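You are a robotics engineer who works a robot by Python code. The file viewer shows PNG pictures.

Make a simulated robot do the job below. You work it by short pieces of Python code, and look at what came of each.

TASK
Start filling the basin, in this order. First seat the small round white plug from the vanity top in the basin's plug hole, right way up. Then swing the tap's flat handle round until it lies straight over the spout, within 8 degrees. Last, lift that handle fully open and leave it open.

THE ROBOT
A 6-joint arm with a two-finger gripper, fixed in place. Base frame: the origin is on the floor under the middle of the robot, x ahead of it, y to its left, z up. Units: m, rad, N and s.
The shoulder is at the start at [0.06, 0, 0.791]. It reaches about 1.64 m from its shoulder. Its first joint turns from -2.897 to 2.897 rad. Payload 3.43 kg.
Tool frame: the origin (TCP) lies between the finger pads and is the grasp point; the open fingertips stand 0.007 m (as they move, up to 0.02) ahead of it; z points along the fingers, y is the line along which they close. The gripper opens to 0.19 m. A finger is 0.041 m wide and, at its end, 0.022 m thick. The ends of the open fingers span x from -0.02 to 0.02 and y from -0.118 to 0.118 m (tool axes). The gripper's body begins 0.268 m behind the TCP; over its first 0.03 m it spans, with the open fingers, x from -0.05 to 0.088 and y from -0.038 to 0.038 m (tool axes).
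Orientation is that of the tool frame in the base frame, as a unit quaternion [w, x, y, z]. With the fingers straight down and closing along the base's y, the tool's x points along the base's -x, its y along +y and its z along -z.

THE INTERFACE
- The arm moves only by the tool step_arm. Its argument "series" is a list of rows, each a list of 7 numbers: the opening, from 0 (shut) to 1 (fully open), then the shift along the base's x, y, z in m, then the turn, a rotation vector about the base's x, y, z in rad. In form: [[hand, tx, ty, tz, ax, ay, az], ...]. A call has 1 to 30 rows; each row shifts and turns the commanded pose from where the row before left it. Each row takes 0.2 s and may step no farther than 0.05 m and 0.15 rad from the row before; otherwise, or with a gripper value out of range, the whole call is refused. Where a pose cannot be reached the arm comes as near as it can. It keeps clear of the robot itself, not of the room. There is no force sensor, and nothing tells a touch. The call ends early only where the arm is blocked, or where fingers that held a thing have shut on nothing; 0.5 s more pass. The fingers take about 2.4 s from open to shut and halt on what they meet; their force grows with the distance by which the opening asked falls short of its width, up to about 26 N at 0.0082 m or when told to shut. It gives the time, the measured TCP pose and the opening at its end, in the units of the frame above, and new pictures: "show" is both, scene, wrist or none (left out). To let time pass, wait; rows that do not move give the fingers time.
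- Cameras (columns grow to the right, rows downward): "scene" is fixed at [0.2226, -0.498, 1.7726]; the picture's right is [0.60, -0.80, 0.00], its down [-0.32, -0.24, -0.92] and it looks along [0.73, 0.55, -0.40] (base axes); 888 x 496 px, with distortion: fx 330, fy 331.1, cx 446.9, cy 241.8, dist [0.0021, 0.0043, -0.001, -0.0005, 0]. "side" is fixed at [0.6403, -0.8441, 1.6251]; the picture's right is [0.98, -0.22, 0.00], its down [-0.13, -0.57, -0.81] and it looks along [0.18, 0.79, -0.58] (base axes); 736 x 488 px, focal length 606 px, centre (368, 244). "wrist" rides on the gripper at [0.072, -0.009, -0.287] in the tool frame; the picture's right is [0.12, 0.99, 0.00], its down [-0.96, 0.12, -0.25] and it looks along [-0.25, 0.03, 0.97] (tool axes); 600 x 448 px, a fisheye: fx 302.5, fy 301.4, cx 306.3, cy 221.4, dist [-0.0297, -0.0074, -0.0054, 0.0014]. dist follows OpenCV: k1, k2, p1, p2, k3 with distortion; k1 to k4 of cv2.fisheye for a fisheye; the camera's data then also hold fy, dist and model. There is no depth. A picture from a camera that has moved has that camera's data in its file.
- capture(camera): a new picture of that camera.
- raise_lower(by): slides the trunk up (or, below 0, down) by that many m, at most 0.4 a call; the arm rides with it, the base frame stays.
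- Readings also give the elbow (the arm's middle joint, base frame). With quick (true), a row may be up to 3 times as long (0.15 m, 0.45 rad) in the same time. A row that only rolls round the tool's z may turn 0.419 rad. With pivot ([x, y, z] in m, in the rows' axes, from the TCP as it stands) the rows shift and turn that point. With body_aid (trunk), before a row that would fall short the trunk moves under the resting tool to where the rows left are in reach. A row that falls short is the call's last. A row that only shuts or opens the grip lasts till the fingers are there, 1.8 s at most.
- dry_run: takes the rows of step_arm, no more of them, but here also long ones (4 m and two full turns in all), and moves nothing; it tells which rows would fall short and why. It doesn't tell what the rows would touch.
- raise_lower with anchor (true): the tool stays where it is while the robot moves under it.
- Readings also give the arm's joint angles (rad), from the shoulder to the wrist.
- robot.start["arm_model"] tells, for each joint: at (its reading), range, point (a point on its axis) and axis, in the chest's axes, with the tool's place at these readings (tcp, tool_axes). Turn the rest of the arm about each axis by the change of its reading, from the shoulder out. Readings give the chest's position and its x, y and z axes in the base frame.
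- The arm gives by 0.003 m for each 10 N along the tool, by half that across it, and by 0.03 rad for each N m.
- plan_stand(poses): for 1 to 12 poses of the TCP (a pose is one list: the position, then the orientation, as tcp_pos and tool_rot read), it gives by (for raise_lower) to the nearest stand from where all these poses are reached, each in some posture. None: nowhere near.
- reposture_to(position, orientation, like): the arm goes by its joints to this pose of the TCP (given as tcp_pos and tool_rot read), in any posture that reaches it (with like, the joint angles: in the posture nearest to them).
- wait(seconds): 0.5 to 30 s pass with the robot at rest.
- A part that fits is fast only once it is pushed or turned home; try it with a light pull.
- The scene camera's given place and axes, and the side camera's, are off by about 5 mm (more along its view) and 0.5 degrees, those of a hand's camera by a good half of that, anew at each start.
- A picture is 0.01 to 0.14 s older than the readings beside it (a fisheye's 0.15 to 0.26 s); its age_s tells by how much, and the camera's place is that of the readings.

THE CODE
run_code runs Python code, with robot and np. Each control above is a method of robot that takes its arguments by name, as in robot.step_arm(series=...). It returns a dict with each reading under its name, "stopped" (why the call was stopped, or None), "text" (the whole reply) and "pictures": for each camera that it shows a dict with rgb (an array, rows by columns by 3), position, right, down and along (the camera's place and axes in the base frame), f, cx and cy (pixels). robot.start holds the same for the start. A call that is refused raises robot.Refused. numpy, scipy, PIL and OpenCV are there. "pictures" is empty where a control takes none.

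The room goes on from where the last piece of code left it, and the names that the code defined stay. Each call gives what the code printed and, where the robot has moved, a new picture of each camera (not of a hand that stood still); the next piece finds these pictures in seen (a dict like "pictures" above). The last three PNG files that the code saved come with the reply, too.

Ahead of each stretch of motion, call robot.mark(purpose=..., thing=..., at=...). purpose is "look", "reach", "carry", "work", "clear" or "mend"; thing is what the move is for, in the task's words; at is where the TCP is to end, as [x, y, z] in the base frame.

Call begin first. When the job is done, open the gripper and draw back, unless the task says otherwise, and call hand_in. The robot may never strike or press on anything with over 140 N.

Request:
begin()

```text
The code runs in /workdir/runs/start0.
clock: 0.0
tcp_pos: [0.5717, -0.438, 1.2746]
tool_rot: [0.0, 0.0, 1.0, 0.0]
gripper_width: 0.19
joint angles: [0.707, 0.232, 0.0, 0.986, 0.0, 1.923, -0.707]
elbow: [0.2201, -0.1364, 1.4688]
trunk travel left (down, up): [-0.166, 0.074]
chest position: [0.0001, 0.0002, 0.7924]
chest axes: [[1.0, -0.0002, 0.0], [0.0002, 1.0, 0.0001], [0.0, -0.0001, 1.0]]
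at 0 s; pictures: scene, wrist, side
```

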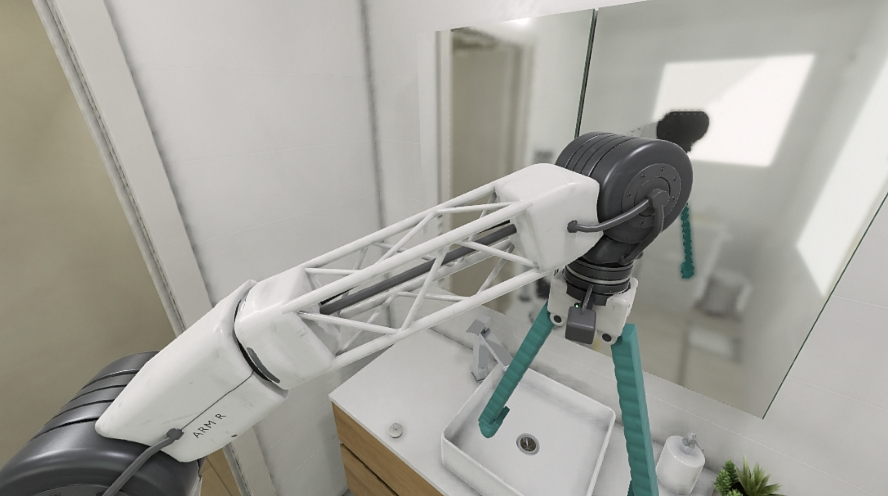

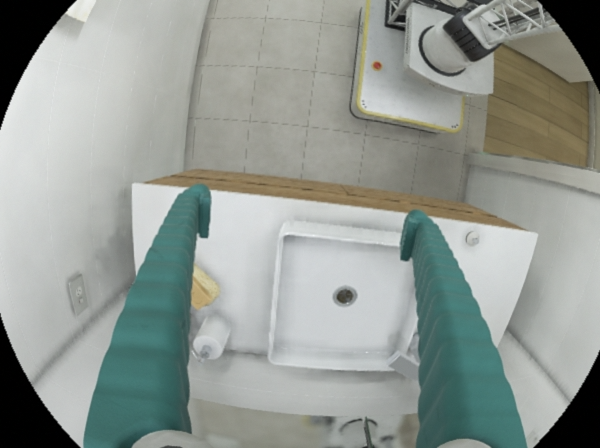

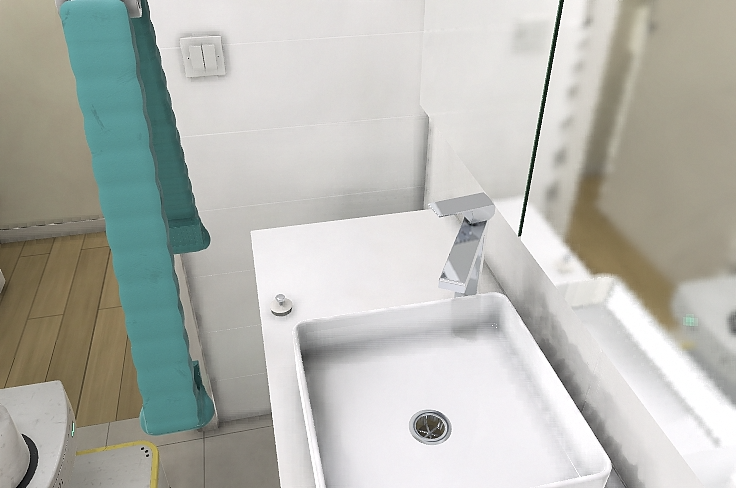

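```python
import cv2, json
from PIL import Image
S=robot.start
print(S.keys())
print(S['arm_model'])
for k,p in S['pictures'].items():
    print(k,{a:b for a,b in p.items() if a!='rgb'})
def crop(p,box,s,name):
    im=Image.fromarray(p['rgb'] if isinstance(p,dict) else p).crop(box)
    im=im.resize((im.width*s,im.height*s),Image.BICUBIC); im.save(name)
P=S['pictures']
crop(P['side'],(240,170,560,470),4,'a.png')
crop(P['scene'],(360,290,620,490),5,'b.png')
crop(P['wrist'],(250,190,540,400),4,'c.png')
```

```text
dict_keys(['stopped', 'text', 'clock', 'tcp_pos', 'tool_rot', 'gripper_width', 'joint angles', 'elbow', 'trunk travel left (down, up)', 'chest position', 'chest axes', 'pictures', 'arm_model'])
{'at': [0.70721, 0.23161, 0.0, 0.98646, 0.0, 1.92353, -0.70703], 'range': [[-2.86234, 2.86234], [-1.46608, 2.05949], [0.0, 0.0], [0.03491, 2.56563], [-2.86234, 2.86234], [-2.00713, 2.00713], [-3.00197, 3.00197]], 'point': [[0.06, 0.0001, -0.2143], [0.06, 0.0001, 0.0001], [0.097, -0.0316, 0.2067], [0.2186, -0.1355, 0.6779], [0.3231, -0.2248, 0.7792], [0.5717, -0.4372, 0.8996], [0.5717, -0.4372, 0.8296]], 'axis': [[0.0, -0.0001, -1.0], [0.6497, 0.7602, 0.0], [0.0, 0.0, 0.0], [0.6497, 0.7602, 0.0], [0.7134, -0.6096, 0.3456], [0.6497, 0.7602, -0.0001], [0.0001, -0.0001, -1.0]], 'slides': [False, False, False, False, False, False, False], 'tcp': [0.5717, -0.4372, 0.4846], 'tool_axes': [[-1.0, 0.0002, -0.0001], [0.0002, 1.0, -0.0001], [0.0001, -0.0001, -1.0]]}
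scene {'position': array([ 0.2226, -0.498 ,  1.7726]), 'right': array([ 0.6006, -0.7996,  0.    ]), 'down': array([-0.3174, -0.2384, -0.9178]), 'along': array([ 0.7338,  0.5512, -0.397 ]), 'f': 330.0, 'cx': 446.9, 'cy': 241.8, 'fy': 331.1, 'dist': array([ 0.0021,  0.0043, -0.001 , -0.0005,  0.    ]), 'model': 'radial', 'age_s': 0.026}
wrist {'position': array([ 0.4993, -0.4479,  1.5629]), 'right': array([-1.18e-01,  9.93e-01,  6.00e-04]), 'down': array([0.9621, 0.1142, 0.2475]), 'along': array([ 0.2457,  0.0298, -0.9689]), 'f': 302.5, 'cx': 306.3, 'cy': 221.4, 'fy': 301.4, 'dist': array([-0.0297, -0.0074, -0.0054,  0.0014]), 'model': 'fisheye', 'age_s': 0.218}
side {'position': array([ 0.6403, -0.8441,  1.6251]), 'right': array([ 0.9763, -0.2162,  0.    ]), 'down': array([-0.1262, -0.5697, -0.8121]), 'along': array([ 0.1756,  0.7929, -0.5835]), 'f': 605.9, 'cx': 368.0, 'cy': 244.0, 'age_s': 0.029}
at 0 s; pictures: a.png, b.png, c.png
```

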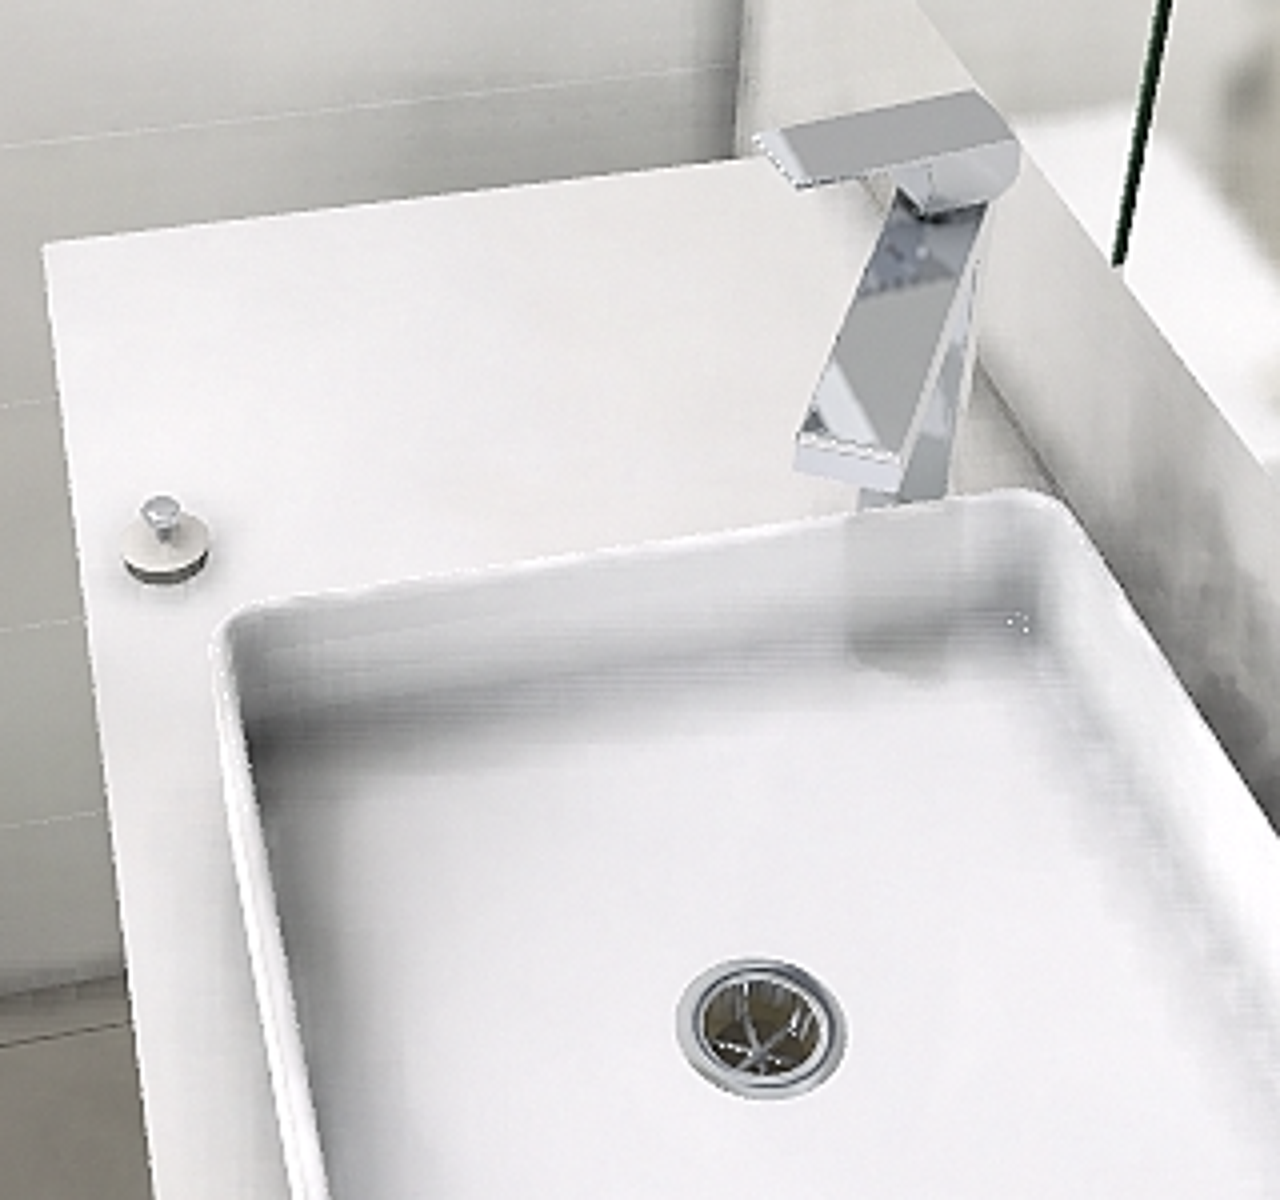

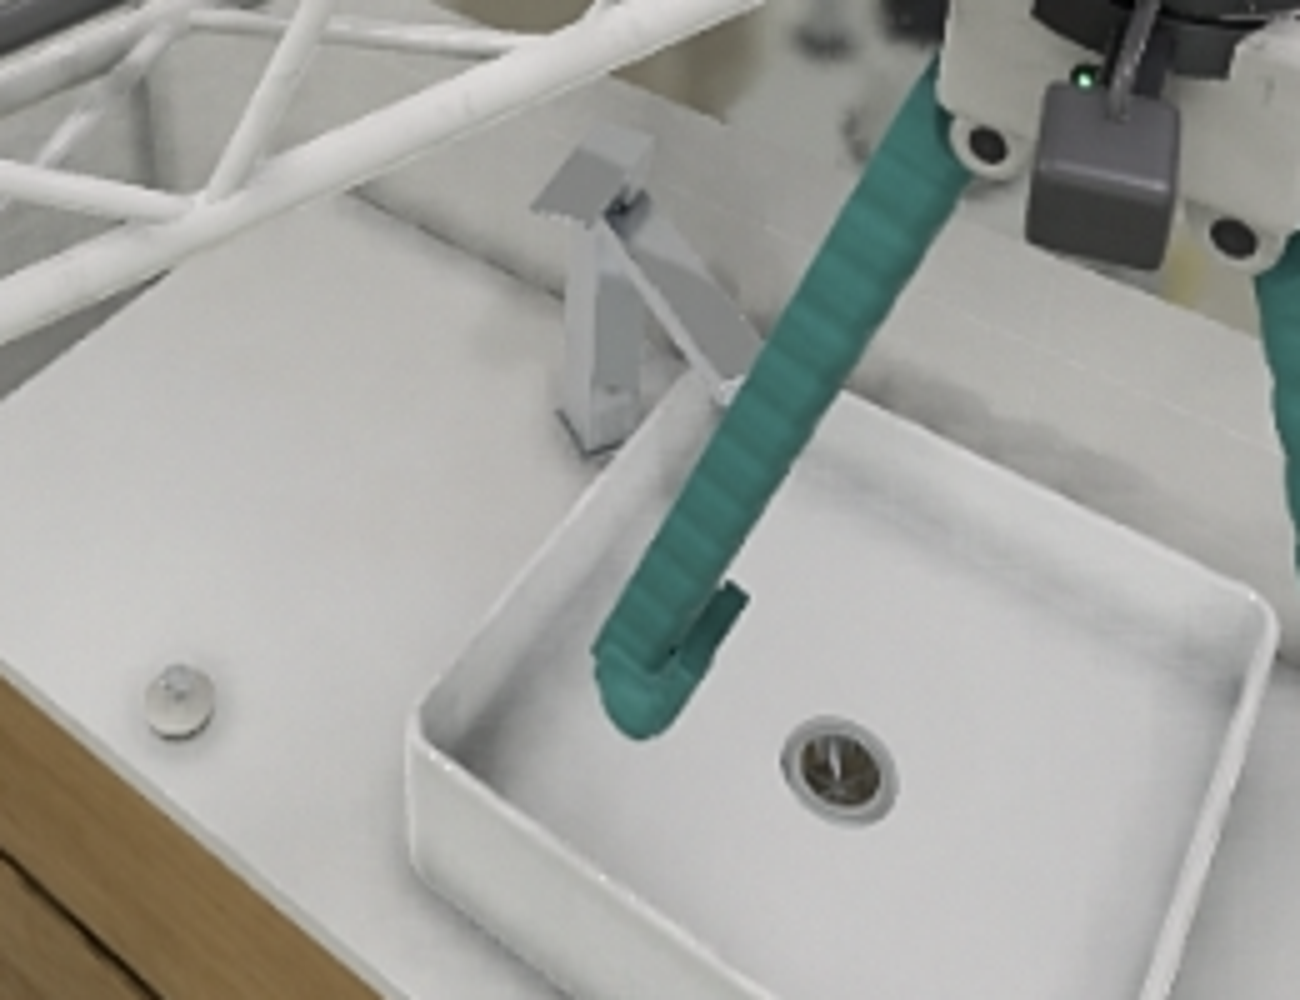

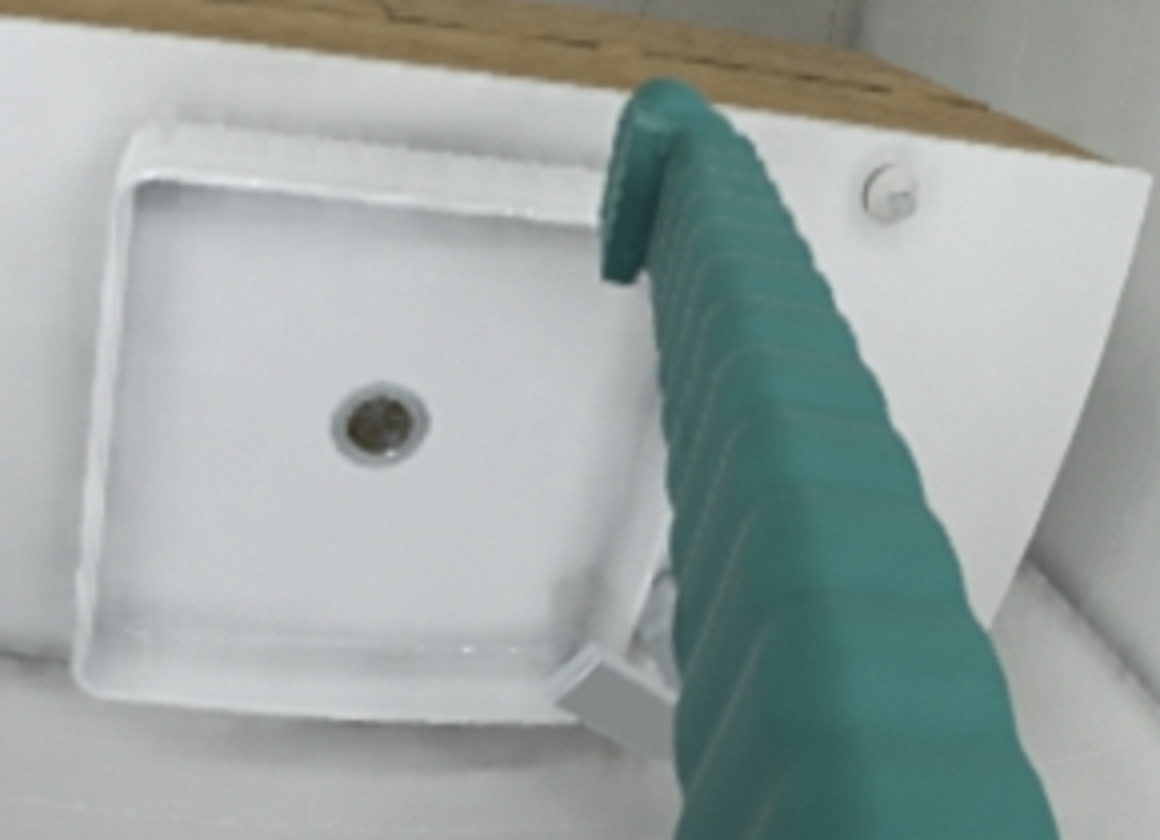

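```python
from scipy.spatial.transform import Rotation as R
from scipy.optimize import least_squares
def camR(p): 
    M=np.array([p['right'],p['down'],p['along']]).T
    u,s,vt=np.linalg.svd(M); return u@vt
def K(p): return np.array([[p['f'],0,p['cx']],[0,p.get('fy',p['f']),p['cy']],[0,0,1.]])
def ray(p,uv):
    a=np.array(uv,float).reshape(1,1,2)
    m=p.get('model')
    if m=='fisheye': n=cv2.fisheye.undistortPoints(a,K(p),np.array(p['dist'],float)).ravel()
    elif m=='radial': n=cv2.undistortPoints(a,K(p),np.array(p['dist'],float)).ravel()
    else: n=np.array([(uv[0]-p['cx'])/p['f'],(uv[1]-p['cy'])/p['f']])
    d=camR(p)@np.array([n[0],n[1],1]); return np.array(p['position'],float),d/np.linalg.norm(d)
def proj(p,X):
    X=np.atleast_2d(np.array(X,float)); c=(X-p['position'])@camR(p)
    m=p.get('model'); z=np.zeros(3)
    if m=='fisheye': uv=cv2.fisheye.projectPoints(c.reshape(-1,1,3),z,z,K(p),np.array(p['dist'],float))[0]
    elif m=='radial': uv=cv2.projectPoints(c.reshape(-1,1,3),z,z,K(p),np.array(p['dist'],float))[0]
    else: uv=c[:,:2]/c[:,2:]*p['f']+[p['cx'],p['cy']]
    return uv.reshape(-1,2)
def tri(obs):
    A=np.zeros((3,3));b=np.zeros(3)
    for p,uv in obs:
        o,d=ray(p,uv);M=np.eye(3)-np.outer(d,d);A+=M;b+=M@o
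    X=np.linalg.solve(A,b)
    return X,[np.round(proj(p,X)[0]-uv,1) for p,uv in obs]
def onz(p,uv,z):
    o,d=ray(p,uv); return o+d*(z-o[2])/d[2]
def cv(x,y,box,s): return np.array([box[0]+(x+.5)/s-.5,box[1]+(y+.5)/s-.5])
sd=lambda x,y:(P['side'],cv(x,y,(240,170),4))
sc=lambda x,y:(P['scene'],cv(x,y,(360,290),5))
wr=lambda x,y:(P['wrist'],cv(x,y,(250,190),4))
np.set_printoptions(precision=4,suppress=True)
print('drain',tri([sd(761,1028),sc(839,771),wr(380,424)]))
print('knob',tri([sd(161,511),sc(178,686),wr(901,200)]))
print('plug',tri([sd(165,541),sc(180,699),wr(891,194)]))
print('vanity corner',tri([sd(44,245),wr(1152,172),(P['scene'],(329,395))]))
print('handle tip near',tri([sd(797,185),sc(587,222)]))
print('handle tip far',tri([sd(753,138),sc(532,208)]))
print('spout tip L',tri([sd(798,436),sc(722,390),wr(598,650)]))
print('spout tip R',tri([sd(901,458),wr(553,698)]))
crop(P['side'],(410,180,510,310),10,'a.png')
crop(P['scene'],(450,305,530,390),14,'b.png')
crop(P['side'],(260,285,305,325),22,'c.png')
```

```text
drain (array([ 0.8544, -0.3063,  0.886 ]), [array([ 0.9, -2.1]), array([0.5, 1.9]), array([0.3, 0.3])])
knob (array([0.6667, 0.0228, 0.8934]), [array([ 0.6, -0.8]), array([0.3, 1.4]), array([0.7, 0.3])])
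plug (array([0.6682, 0.0248, 0.8758]), [array([ 1.1, -1.9]), array([0.1, 2.3]), array([0.5, 0.4])])
vanity corner (array([0.6279, 0.2959, 0.8679]), [array([ 0.7, -1.8]), array([0.1, 0.5]), array([-0.3,  1.8])])
handle tip near (array([ 0.9255, -0.0848,  1.1095]), [array([ 1.8, -3.5]), array([-0. ,  2.1])])
handle tip far (array([ 0.9177, -0.0496,  1.1096]), [array([ 1.4, -2.8]), array([-0.1,  1.7])])
spout tip L (array([ 0.8886, -0.2002,  1.0748]), [array([ 0.4, -0.9]), array([0.3, 1.6]), array([0.7, 1. ])])
spout tip R (array([ 0.9212, -0.219 ,  1.0732]), [array([ 0.4, -0.5]), array([-0.1, -0.4])])
at 0 s; pictures: a.png, b.png, c.png
```

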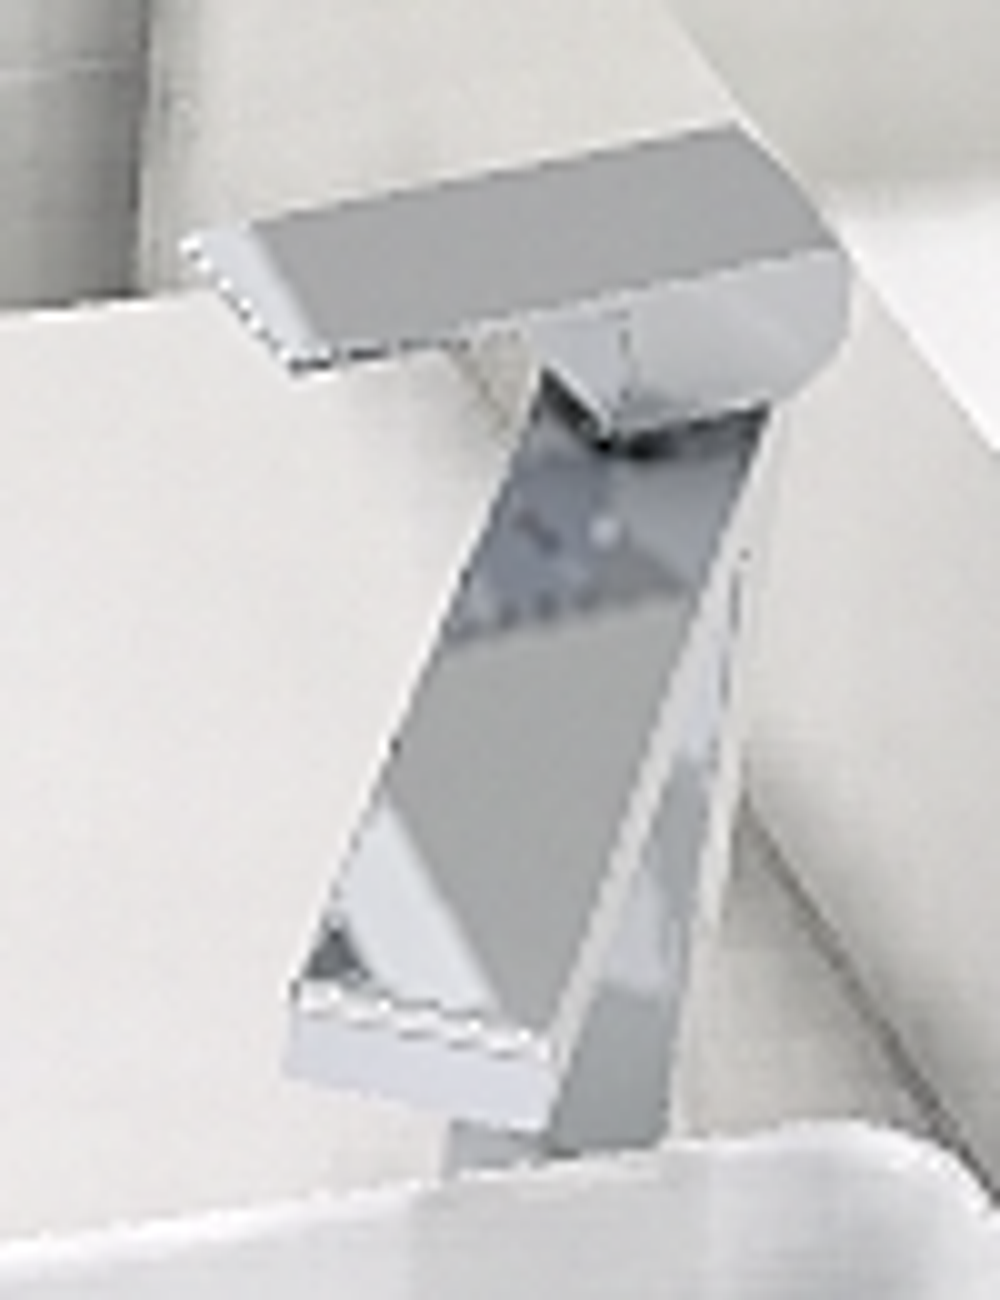

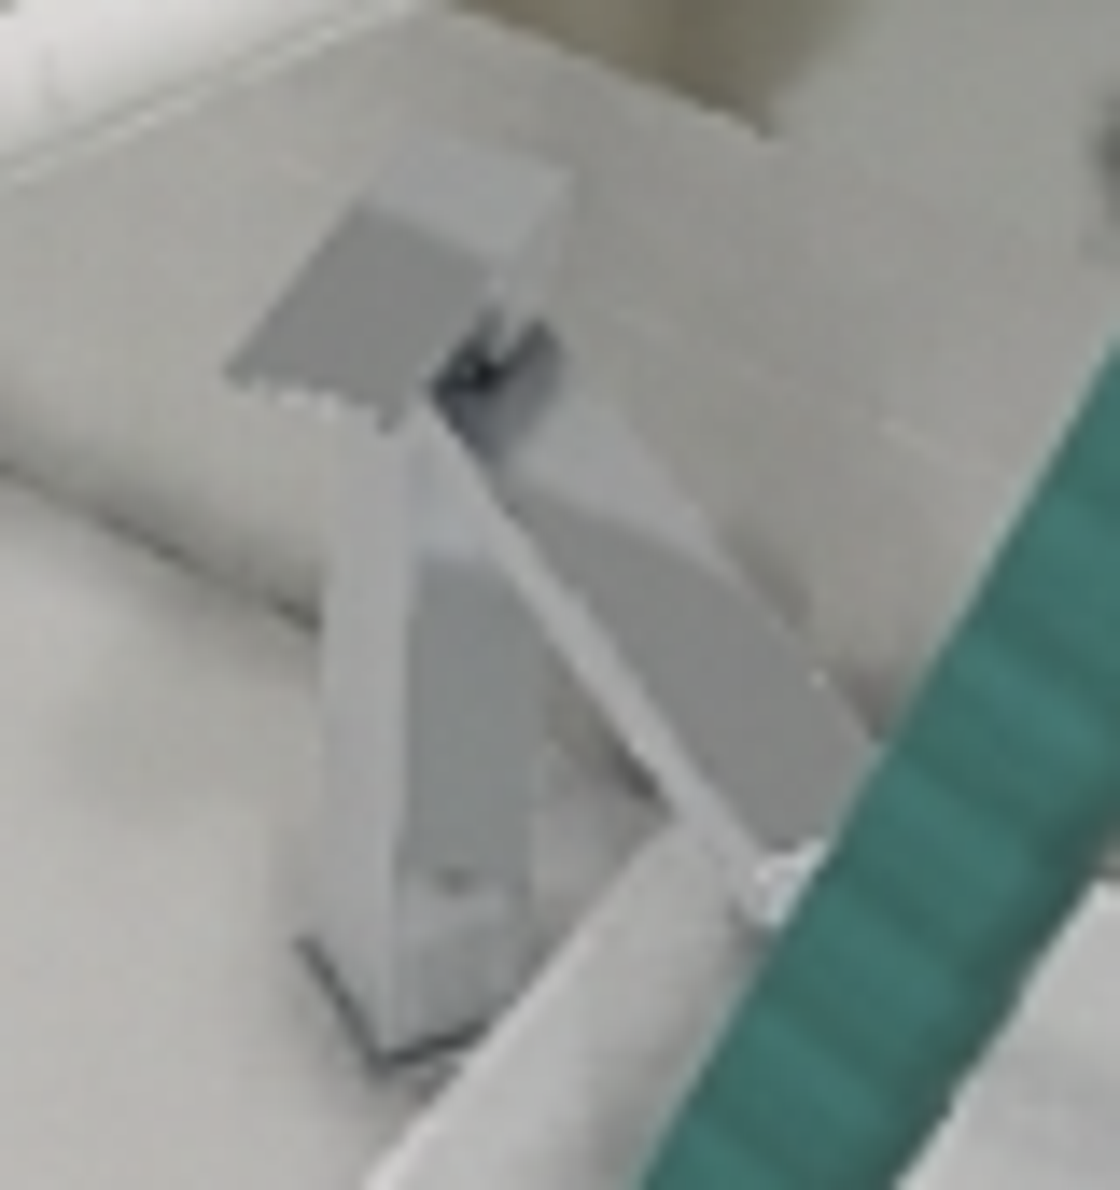

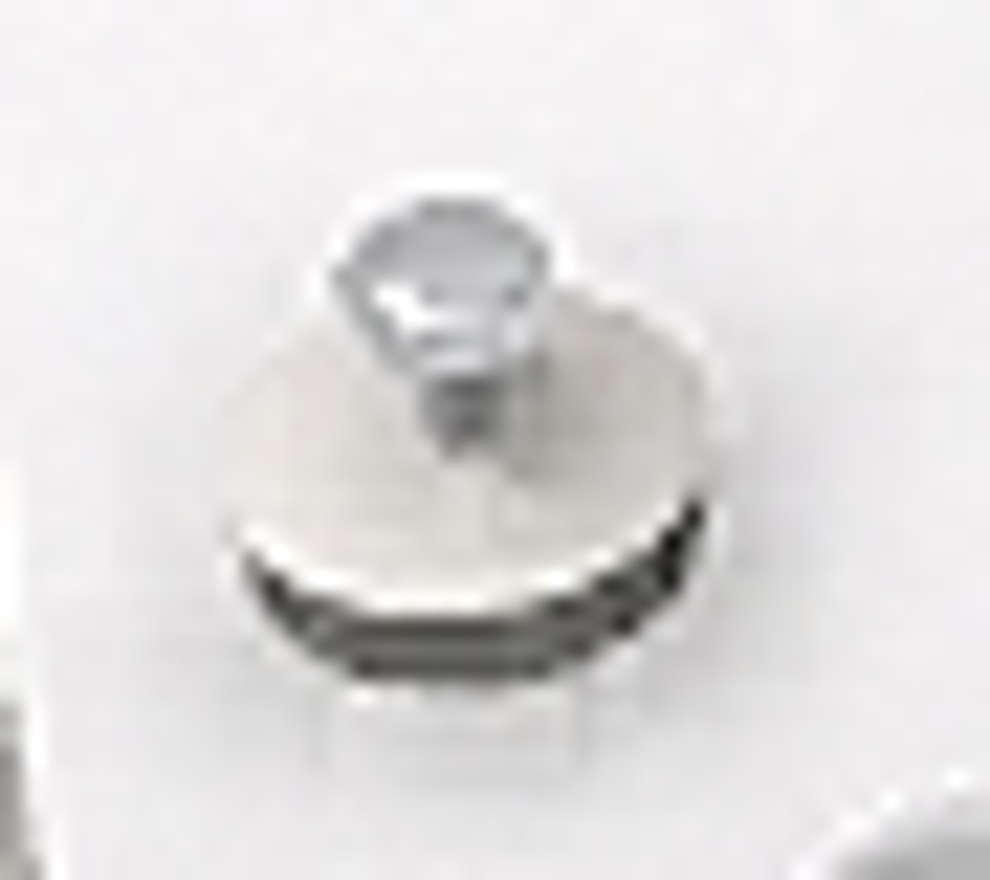

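```python
print('rim corner front-left',tri([sd(222,622),sc(413,718)]))
print('rim corner back right',tri([(P['side'],(607,470)),sc(1270,612),wr(82,690)]))
print('wall/vanity',onz(*sd(1000,405),0.865),onz(*sd(738,160),0.865),onz(*sc(355,190),0.865),onz(*sc(560,300),0.865))
sd2=lambda x,y:(P['side'],cv(x,y,(410,180),10))
sc2=lambda x,y:(P['scene'],cv(x,y,(450,305),14))
print('handle back near',tri([sd2(842,248),sc2(575,172)]))
print('handle back far',tri([sd2(735,122),sc2(425,135)]))
for n,q in dict(bn=(842,248),bf=(735,122),tn=(295,372),tf=(183,245),tn2=(330,345),tf2=(245,222)).items(): print(n,onz(*sd2(*q),1.11))
for n,q in dict(l0=(295,985),l1=(543,372),r0=(552,1042),r1=(772,402)).items(): print(n,onz(*sd2(*q),1.074))
# mirror seam: vertical line seen by two cameras
def az(p,uv):
    o,d=ray(p,uv); return o[:2],d[:2]/np.linalg.norm(d[:2])
o1,d1=az(P['side'],(520,235));o2,d2=az(P['scene'],(587,75))
t=np.linalg.solve(np.array([d1,-d2]).T,o2-o1);print('mirror seam',o1+t[0]*d1)

def q2R(q): return R.from_quat([q[1],q[2],q[3],q[0]])
def R2q(r): x=r.as_quat(); return [x[3],x[0],x[1],x[2]]
cmd={'p':np.array(S['tcp_pos'],float),'R':q2R(S['tool_rot']),'h':1.0}
Rdown=q2R([0,0,1,0])
def Rz(d): return R.from_euler('z',d,degrees=True)
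def bez(pts,s):
    pts=[np.array(p,float) for p in pts]
    while len(pts)>1: pts=[a*(1-s)+b*s for a,b in zip(pts[:-1],pts[1:])]
    return pts[0]
def rows_from(fn,vmax=0.045,wmax=0.13,nmin=2):
    ss=np.linspace(0,1,401);F=[fn(s) for s in ss]
    c=np.r_[0,np.cumsum([max(np.linalg.norm(b[0]-a[0])/vmax,(b[1]*a[1].inv()).magnitude()/wmax,1e-9) for a,b in zip(F[:-1],F[1:])])]
    n=nmin
    while True:
        w=np.array([min(1,(i+1)/3,(n-i)/3) for i in range(n)])
        if w.sum()>=c[-1]: break
        n+=1
    u=np.r_[0,np.cumsum(w)]/w.sum()*c[-1]
    G=[fn(s) for s in np.interp(u,c,ss)]
    return [[float(b[2]),*map(float,b[0]-a[0]),*map(float,(b[1]*a[1].inv()).as_rotvec())] for a,b in zip(G[:-1],G[1:])]
def plan(p,Rt=None,h=None,via=(),rot_span=(0,1),**k):
    p0,R0,h0=cmd['p'].copy(),cmd['R'],cmd['h']
    Rt=R0 if Rt is None else Rt; h=h0 if h is None else h
    rv=(Rt*R0.inv()).as_rotvec()
    def fn(s):
        t=np.clip((s-rot_span[0])/(rot_span[1]-rot_span[0]),0,1)
        return bez([p0,*via,p],s),R.from_rotvec(rv*t)*R0,h
    return rows_from(fn,**k)
LOG=[]
def run(rows,show='both',**k):
    r=robot.step_arm(series=rows,show=show,**k)
    for w in rows:
        cmd['p']=cmd['p']+np.array(w[1:4]);cmd['R']=R.from_rotvec(w[4:7])*cmd['R'];cmd['h']=w[0]
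    print(r['text']);print('cmd',cmd['p'],'err',np.array(r['tcp_pos'])-cmd['p'],'rot err',(q2R(r['tool_rot'])*cmd['R'].inv()).as_rotvec())
    LOG.append(r);return r
Rp=Rz(80)*Rdown
rows=plan([0.667,0.024,1.0],Rp,0.3,via=[[0.655,0.0,1.22]])
print(len(rows));print(robot.dry_run(series=rows)['text'])
```

```text
rim corner front-left (array([ 0.6833, -0.1372,  0.9731]), [array([ 2.1, -3.6]), array([0.1, 2.9])])
rim corner back right (array([ 1.0218, -0.4772,  0.975 ]), [array([ 2. , -3.5]), array([0.5, 1.1]), array([ 0. , -0.8])])
wall/vanity [1.0893 0.0444 0.865 ] [1.0267 0.2947 0.865 ] [1.1115 0.258  0.865 ] [1.1033 0.0413 0.865 ]
handle back near (array([ 1.0198, -0.0776,  1.114 ]), [array([ 1.9, -3.7]), array([-0.1,  2. ])])
handle back far (array([ 1.0155, -0.0394,  1.1133]), [array([ 1.2, -2.3]), array([-0.1,  1.3])])
bn [ 1.0157 -0.0814  1.11  ]
bf [ 1.0133 -0.0406  1.11  ]
tn [ 0.9188 -0.0972  1.11  ]
tf [ 0.9128 -0.0577  1.11  ]
tn2 [ 0.9266 -0.091   1.11  ]
tf2 [ 0.9246 -0.0531  1.11  ]
l0 [ 0.8882 -0.1998  1.074 ]
l1 [ 0.9785 -0.0539  1.074 ]
r0 [ 0.92   -0.2201  1.074 ]
r1 [ 1.0124 -0.0706  1.074 ]
mirror seam [ 0.9559 -0.2858]
16
every row is in reach
at 0 s; pictures: scene, wrist, side
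```

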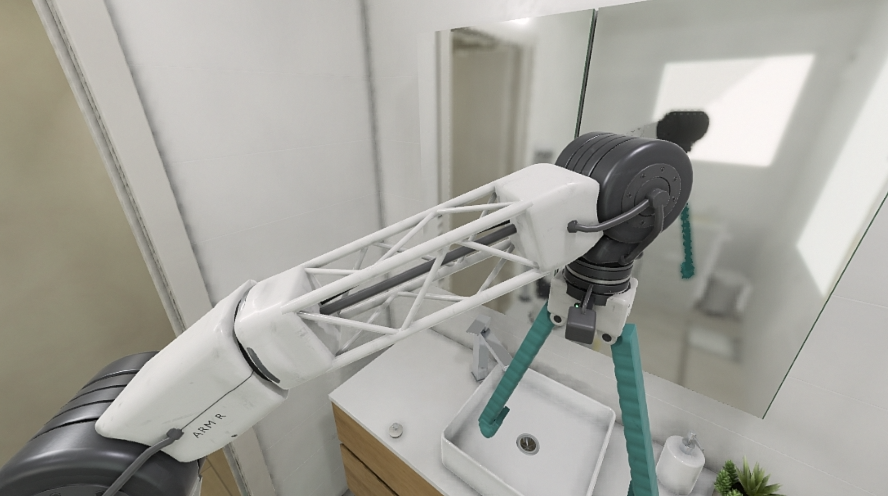

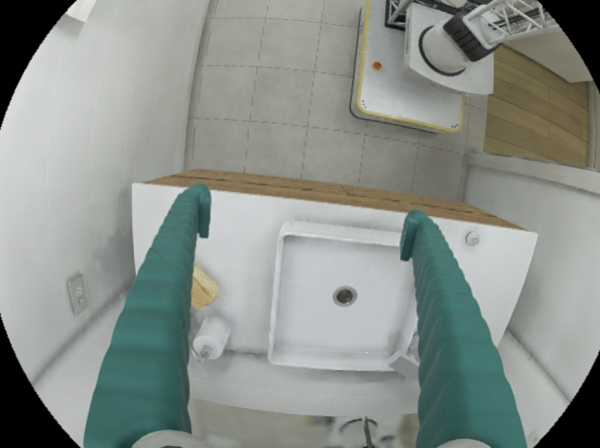

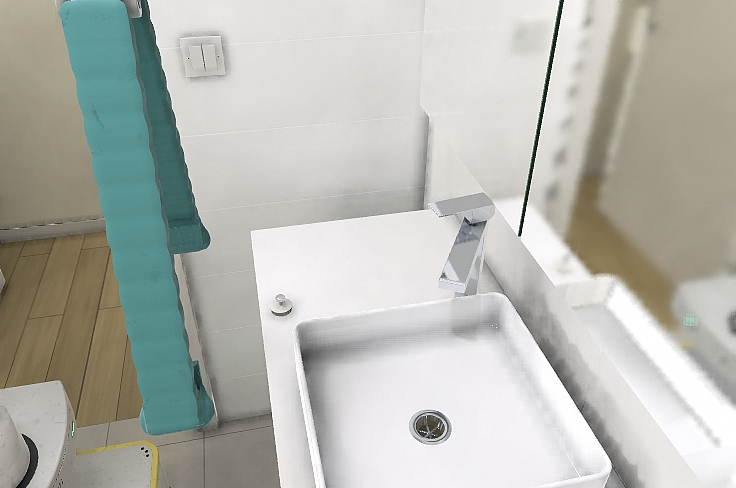

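```python
def onx(p,uv,x):
    o,d=ray(p,uv); return o+d*(x-o[0])/d[0]
print(onx(P['side'],(520,235),0.956))
print(onz(P['scene'],(763,418),1.198),onz(P['side'],(421,107),1.198),onz(P['side'],(700,480),1.198))
for uv in [(195,401),(250,411),(300,414),(350,416),(410,415)]: print(onz(P['wrist'],uv,1.198))
for xm in (0.93,0.956,0.98,1.09):
    print(xm,proj(P['scene'],[2*xm-0.5717,-0.4372,1.692]),proj(P['scene'],[2*xm-0.5717,-0.438-0.106,1.27]))
crop(P['scene'],(530,80,760,360),4,'a.png')
crop(P['side'],(110,180,240,450),4,'b.png')
print(proj(P['scene'],[0.5717,-0.4372,1.692]))
print(proj(P['side'],[[0.5717,-0.438-0.106,1.2676],[0.5717,-0.438+0.106,1.2676]]))
```

```text
[ 0.956  -0.2857  1.198 ]
[ 0.9626 -0.7169  1.198 ] [0.9495 0.1201 1.198 ] [ 0.9542 -0.6293  1.198 ]
[ 0.9662 -0.6043  1.198 ]
[ 0.9642 -0.4971  1.198 ]
[ 0.9557 -0.405   1.198 ]
[ 0.956  -0.3112  1.198 ]
[ 0.9618 -0.186   1.198 ]
0.93 [[677.6995 132.3934]] [[680.6833 288.0776]]
0.956 [[679.4354 130.8994]] [[682.0955 280.7936]]
0.98 [[680.9106 129.6298]] [[683.3074 274.5486]]
1.09 [[686.4474 124.8654]] [[687.9553 250.6453]]
[[612.1794 188.8364]]
[[184.1237 422.5145]
 [189.3246 251.2805]]
at 0 s; pictures: a.png, b.png
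```

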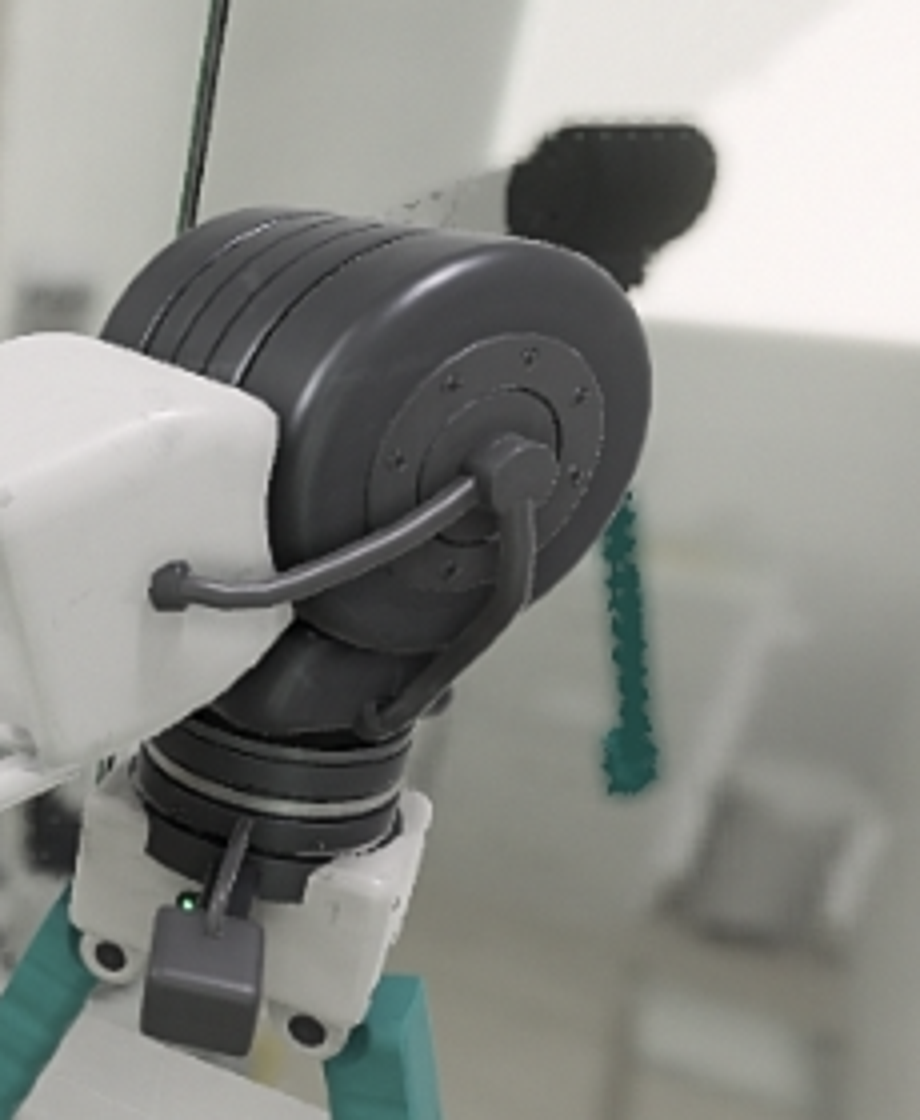

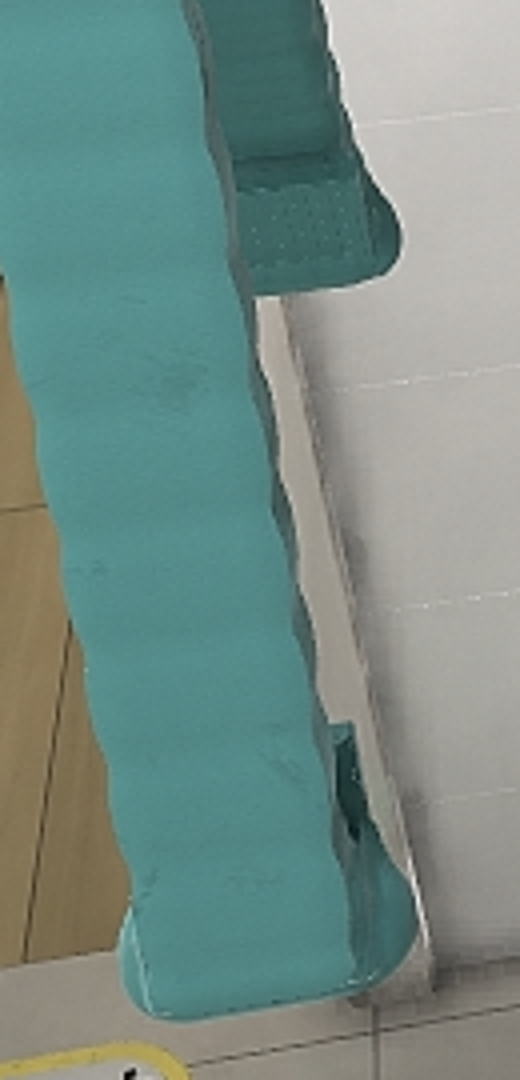

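```python
robot.mark(purpose='reach',thing='small round white plug',at=[0.667,0.024,0.90])
rows=plan([0.667,0.024,0.97],Rp,0.3,via=[[0.665,0.02,1.2]])
print(len(rows))
r1=run(rows)
```

```text
16
clock: 3.6
tcp_pos: [0.6665, 0.0225, 0.9695]
tool_rot: [-0.002, -0.641, 0.767, 0.0]
gripper_width: 0.057
joint angles: [-0.04, 0.082, 0.0, 1.794, -0.003, 1.269, -1.349]
elbow: [0.1636, 0.0049, 1.4946]
joints allow a turn about the tool's z of: [4.363, -1.571]
trunk travel left (down, up): [-0.166, 0.074]
chest position: [0.0002, 0.0003, 0.7924]
chest axes: [[1.0, 0.0, -0.0001], [0.0, 1.0, 0.0], [0.0001, 0.0, 1.0]]
cmd [0.667 0.024 0.97 ] err [-0.0005 -0.0015 -0.0005] rot err [-0.0026  0.0031 -0.004 ]
at 4 s; pictures: scene, wrist, side
```

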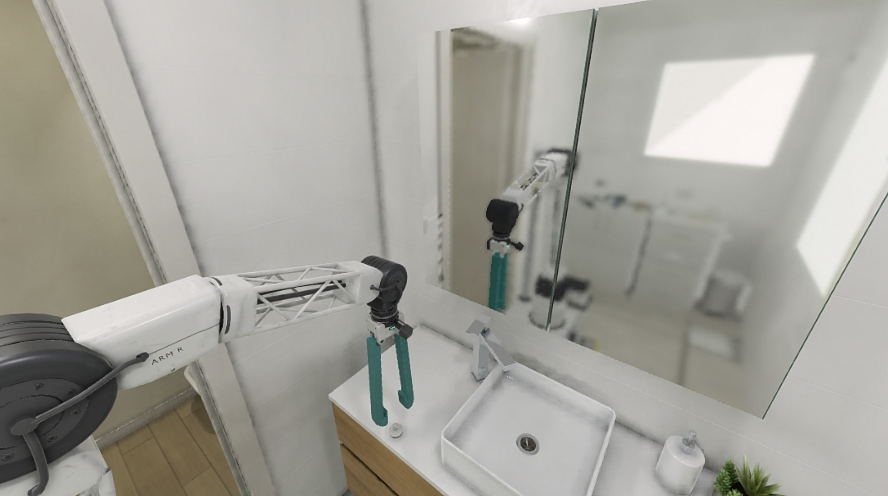

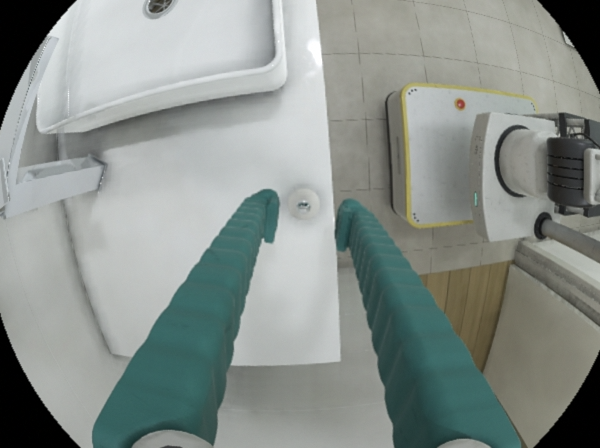

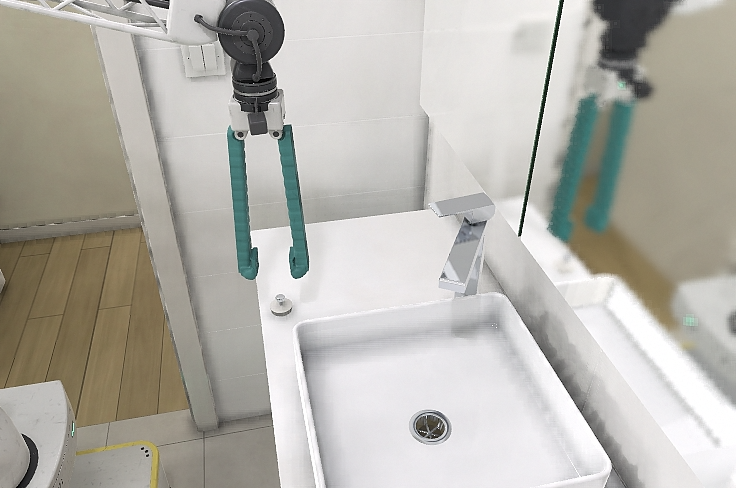

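```python
P1=dict(seen)
crop(P1['wrist'],(240,170,370,260),9,'a.png')
crop(P1['side'],(225,235,325,325),11,'b.png')
crop(P1['scene'],(360,380,430,445),14,'c.png')
print({a:b for a,b in P1['wrist'].items() if a!='rgb'})
def T(r,v): return np.array(r['tcp_pos'])+q2R(r['tool_rot']).apply(v)
print(r1['tool_rot'])
for k in P1: print(k,proj(P1[k],T(r1,[[0,-0.0395,0.009],[0,0.0395,0.009],[0,0,0]])))
```

```text
{'position': array([ 0.6638, -0.0492,  1.2591]), 'right': array([-0.9982,  0.0609,  0.0013]), 'down': array([0.0594, 0.9677, 0.2449]), 'along': array([ 0.0136,  0.2446, -0.9695]), 'f': 302.5, 'cx': 306.3, 'cy': 221.4, 'fy': 301.4, 'dist': array([-0.0297, -0.0074, -0.0054,  0.0014]), 'model': 'fisheye', 'age_s': 0.24}
[-0.002, -0.641, 0.767, 0.0]
scene [[405.3873 403.7838]
 [382.1136 420.3014]
 [393.8615 409.5257]]
wrist [[269.0209 213.4456]
 [345.836  222.2605]
 [307.6037 219.9958]]
side [[299.4136 267.4933]
 [254.8845 268.4804]
 [276.7466 263.9713]]
at 4 s; pictures: a.png, b.png, c.png
```

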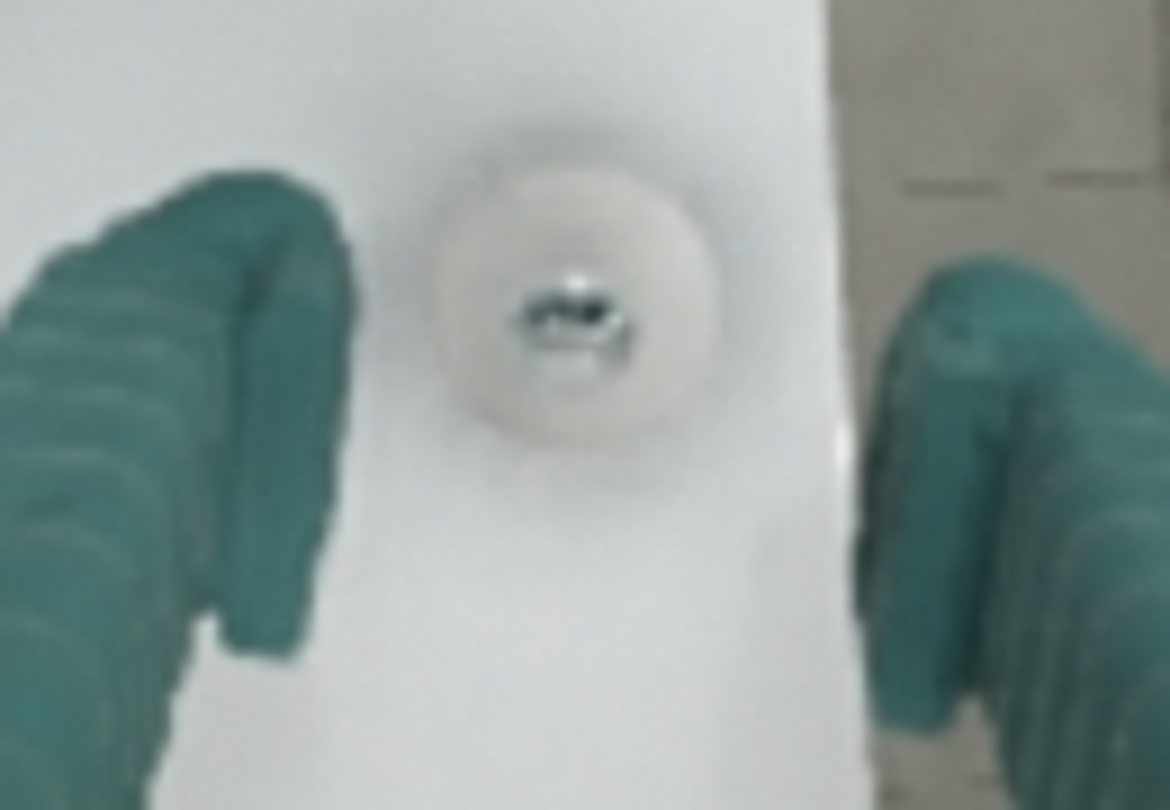

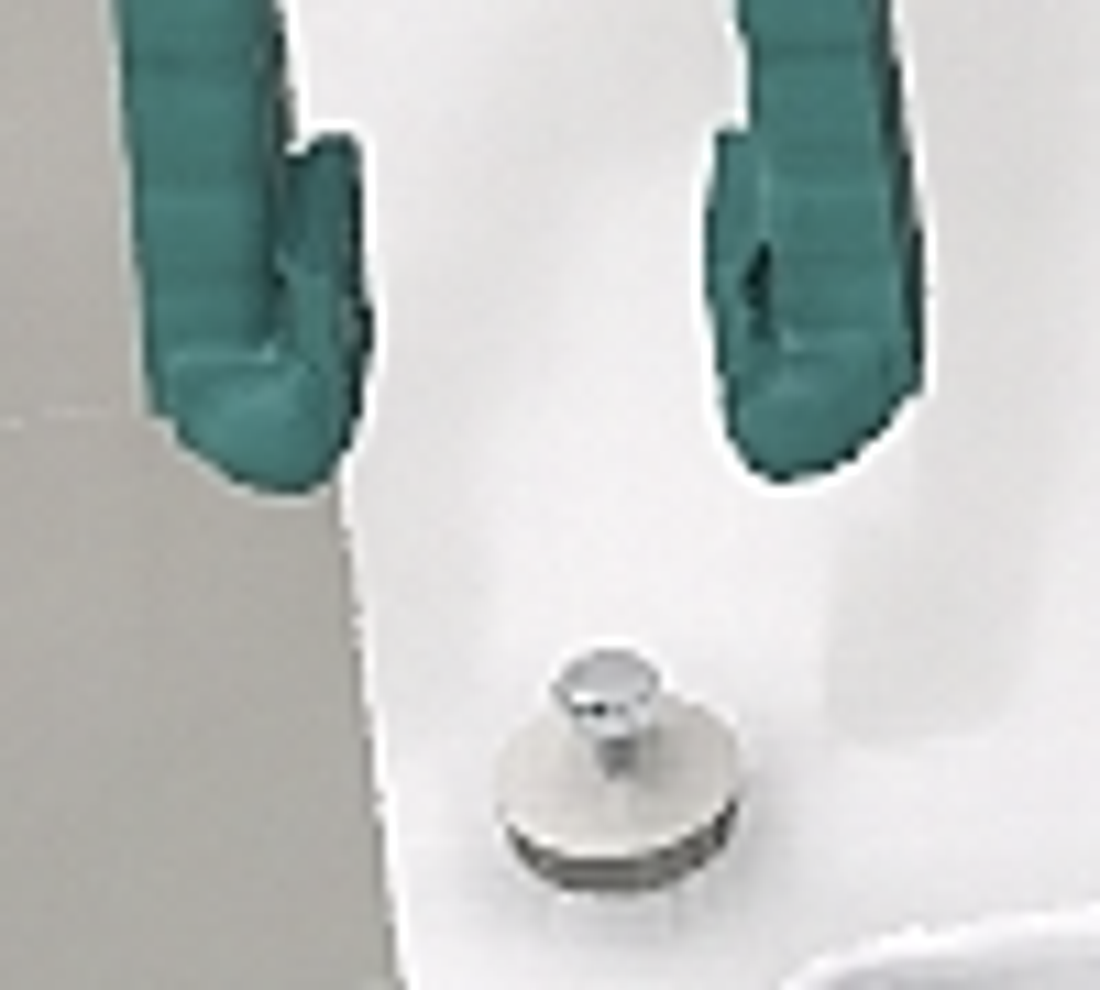

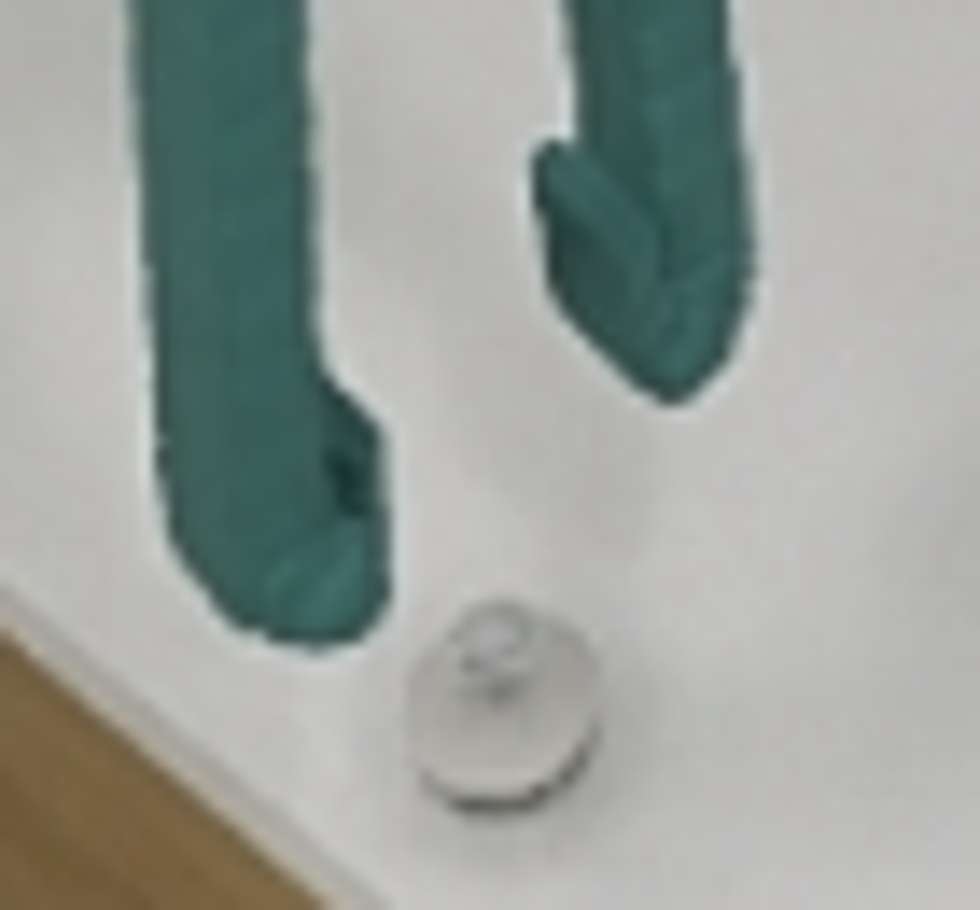

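```python
from PIL import ImageDraw
def sheet(items,name,half=12,s=12,cols=4):
    n=len(items);W=2*half*s
    out=Image.new('RGB',(cols*(W+12),((n+cols-1)//cols)*(W+12)),'black')
    for i,(p,uv) in enumerate(items):
        M=np.array([[1/s,0,uv[0]-half],[0,1/s,uv[1]-half]],float)
        im=cv2.warpAffine(p['rgb'],M,(W,W),flags=cv2.INTER_CUBIC|cv2.WARP_INVERSE_MAP).astype(float)
        lo,hi=np.percentile(im,[0.5,99.5]);im=np.clip((im-lo)/(hi-lo+1)*255,0,255).astype('uint8')
        im=Image.fromarray(im);d=ImageDraw.Draw(im);c=W//2
        d.line([c-8,c,c+8,c],fill='red');d.line([c,c-8,c,c+8],fill='red');d.text((3,3),f'{i} {uv[0]:.1f},{uv[1]:.1f}',fill='red')
        out.paste(im,((i%cols)*(W+12)+6,(i//cols)*(W+12)+6))
    out.save(name)
W0,W1,SD,SC=P['wrist'],P1['wrist'],P1['side'],P1['scene']
items=[(W0,(344.6,295.6)),(W1,(158,4)),(SD,(430,426.6)),(SC,(527.4,443.8)),
(W0,(537.5,232.6)),(W1,(340,361)),(SD,(250.6,230.9)),(SC,(329,395)),
(W0,(377,65)),(W1,(459.5,104)),(SD,(239.5,135)),(SD,(281.5,134.5)),
(P['scene'],(557,318.5)),(P['scene'],(606,337)),(SC,(383,340)),(SC,(396,332))]
sheet(items,'a.png',half=16,s=9)
crop(W1,(0,20,130,240),6,'b.png')
crop(SC,(450,305,530,390),14,'c.png')
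```

```text
at 4 s; pictures: a.png, b.png, c.png
```

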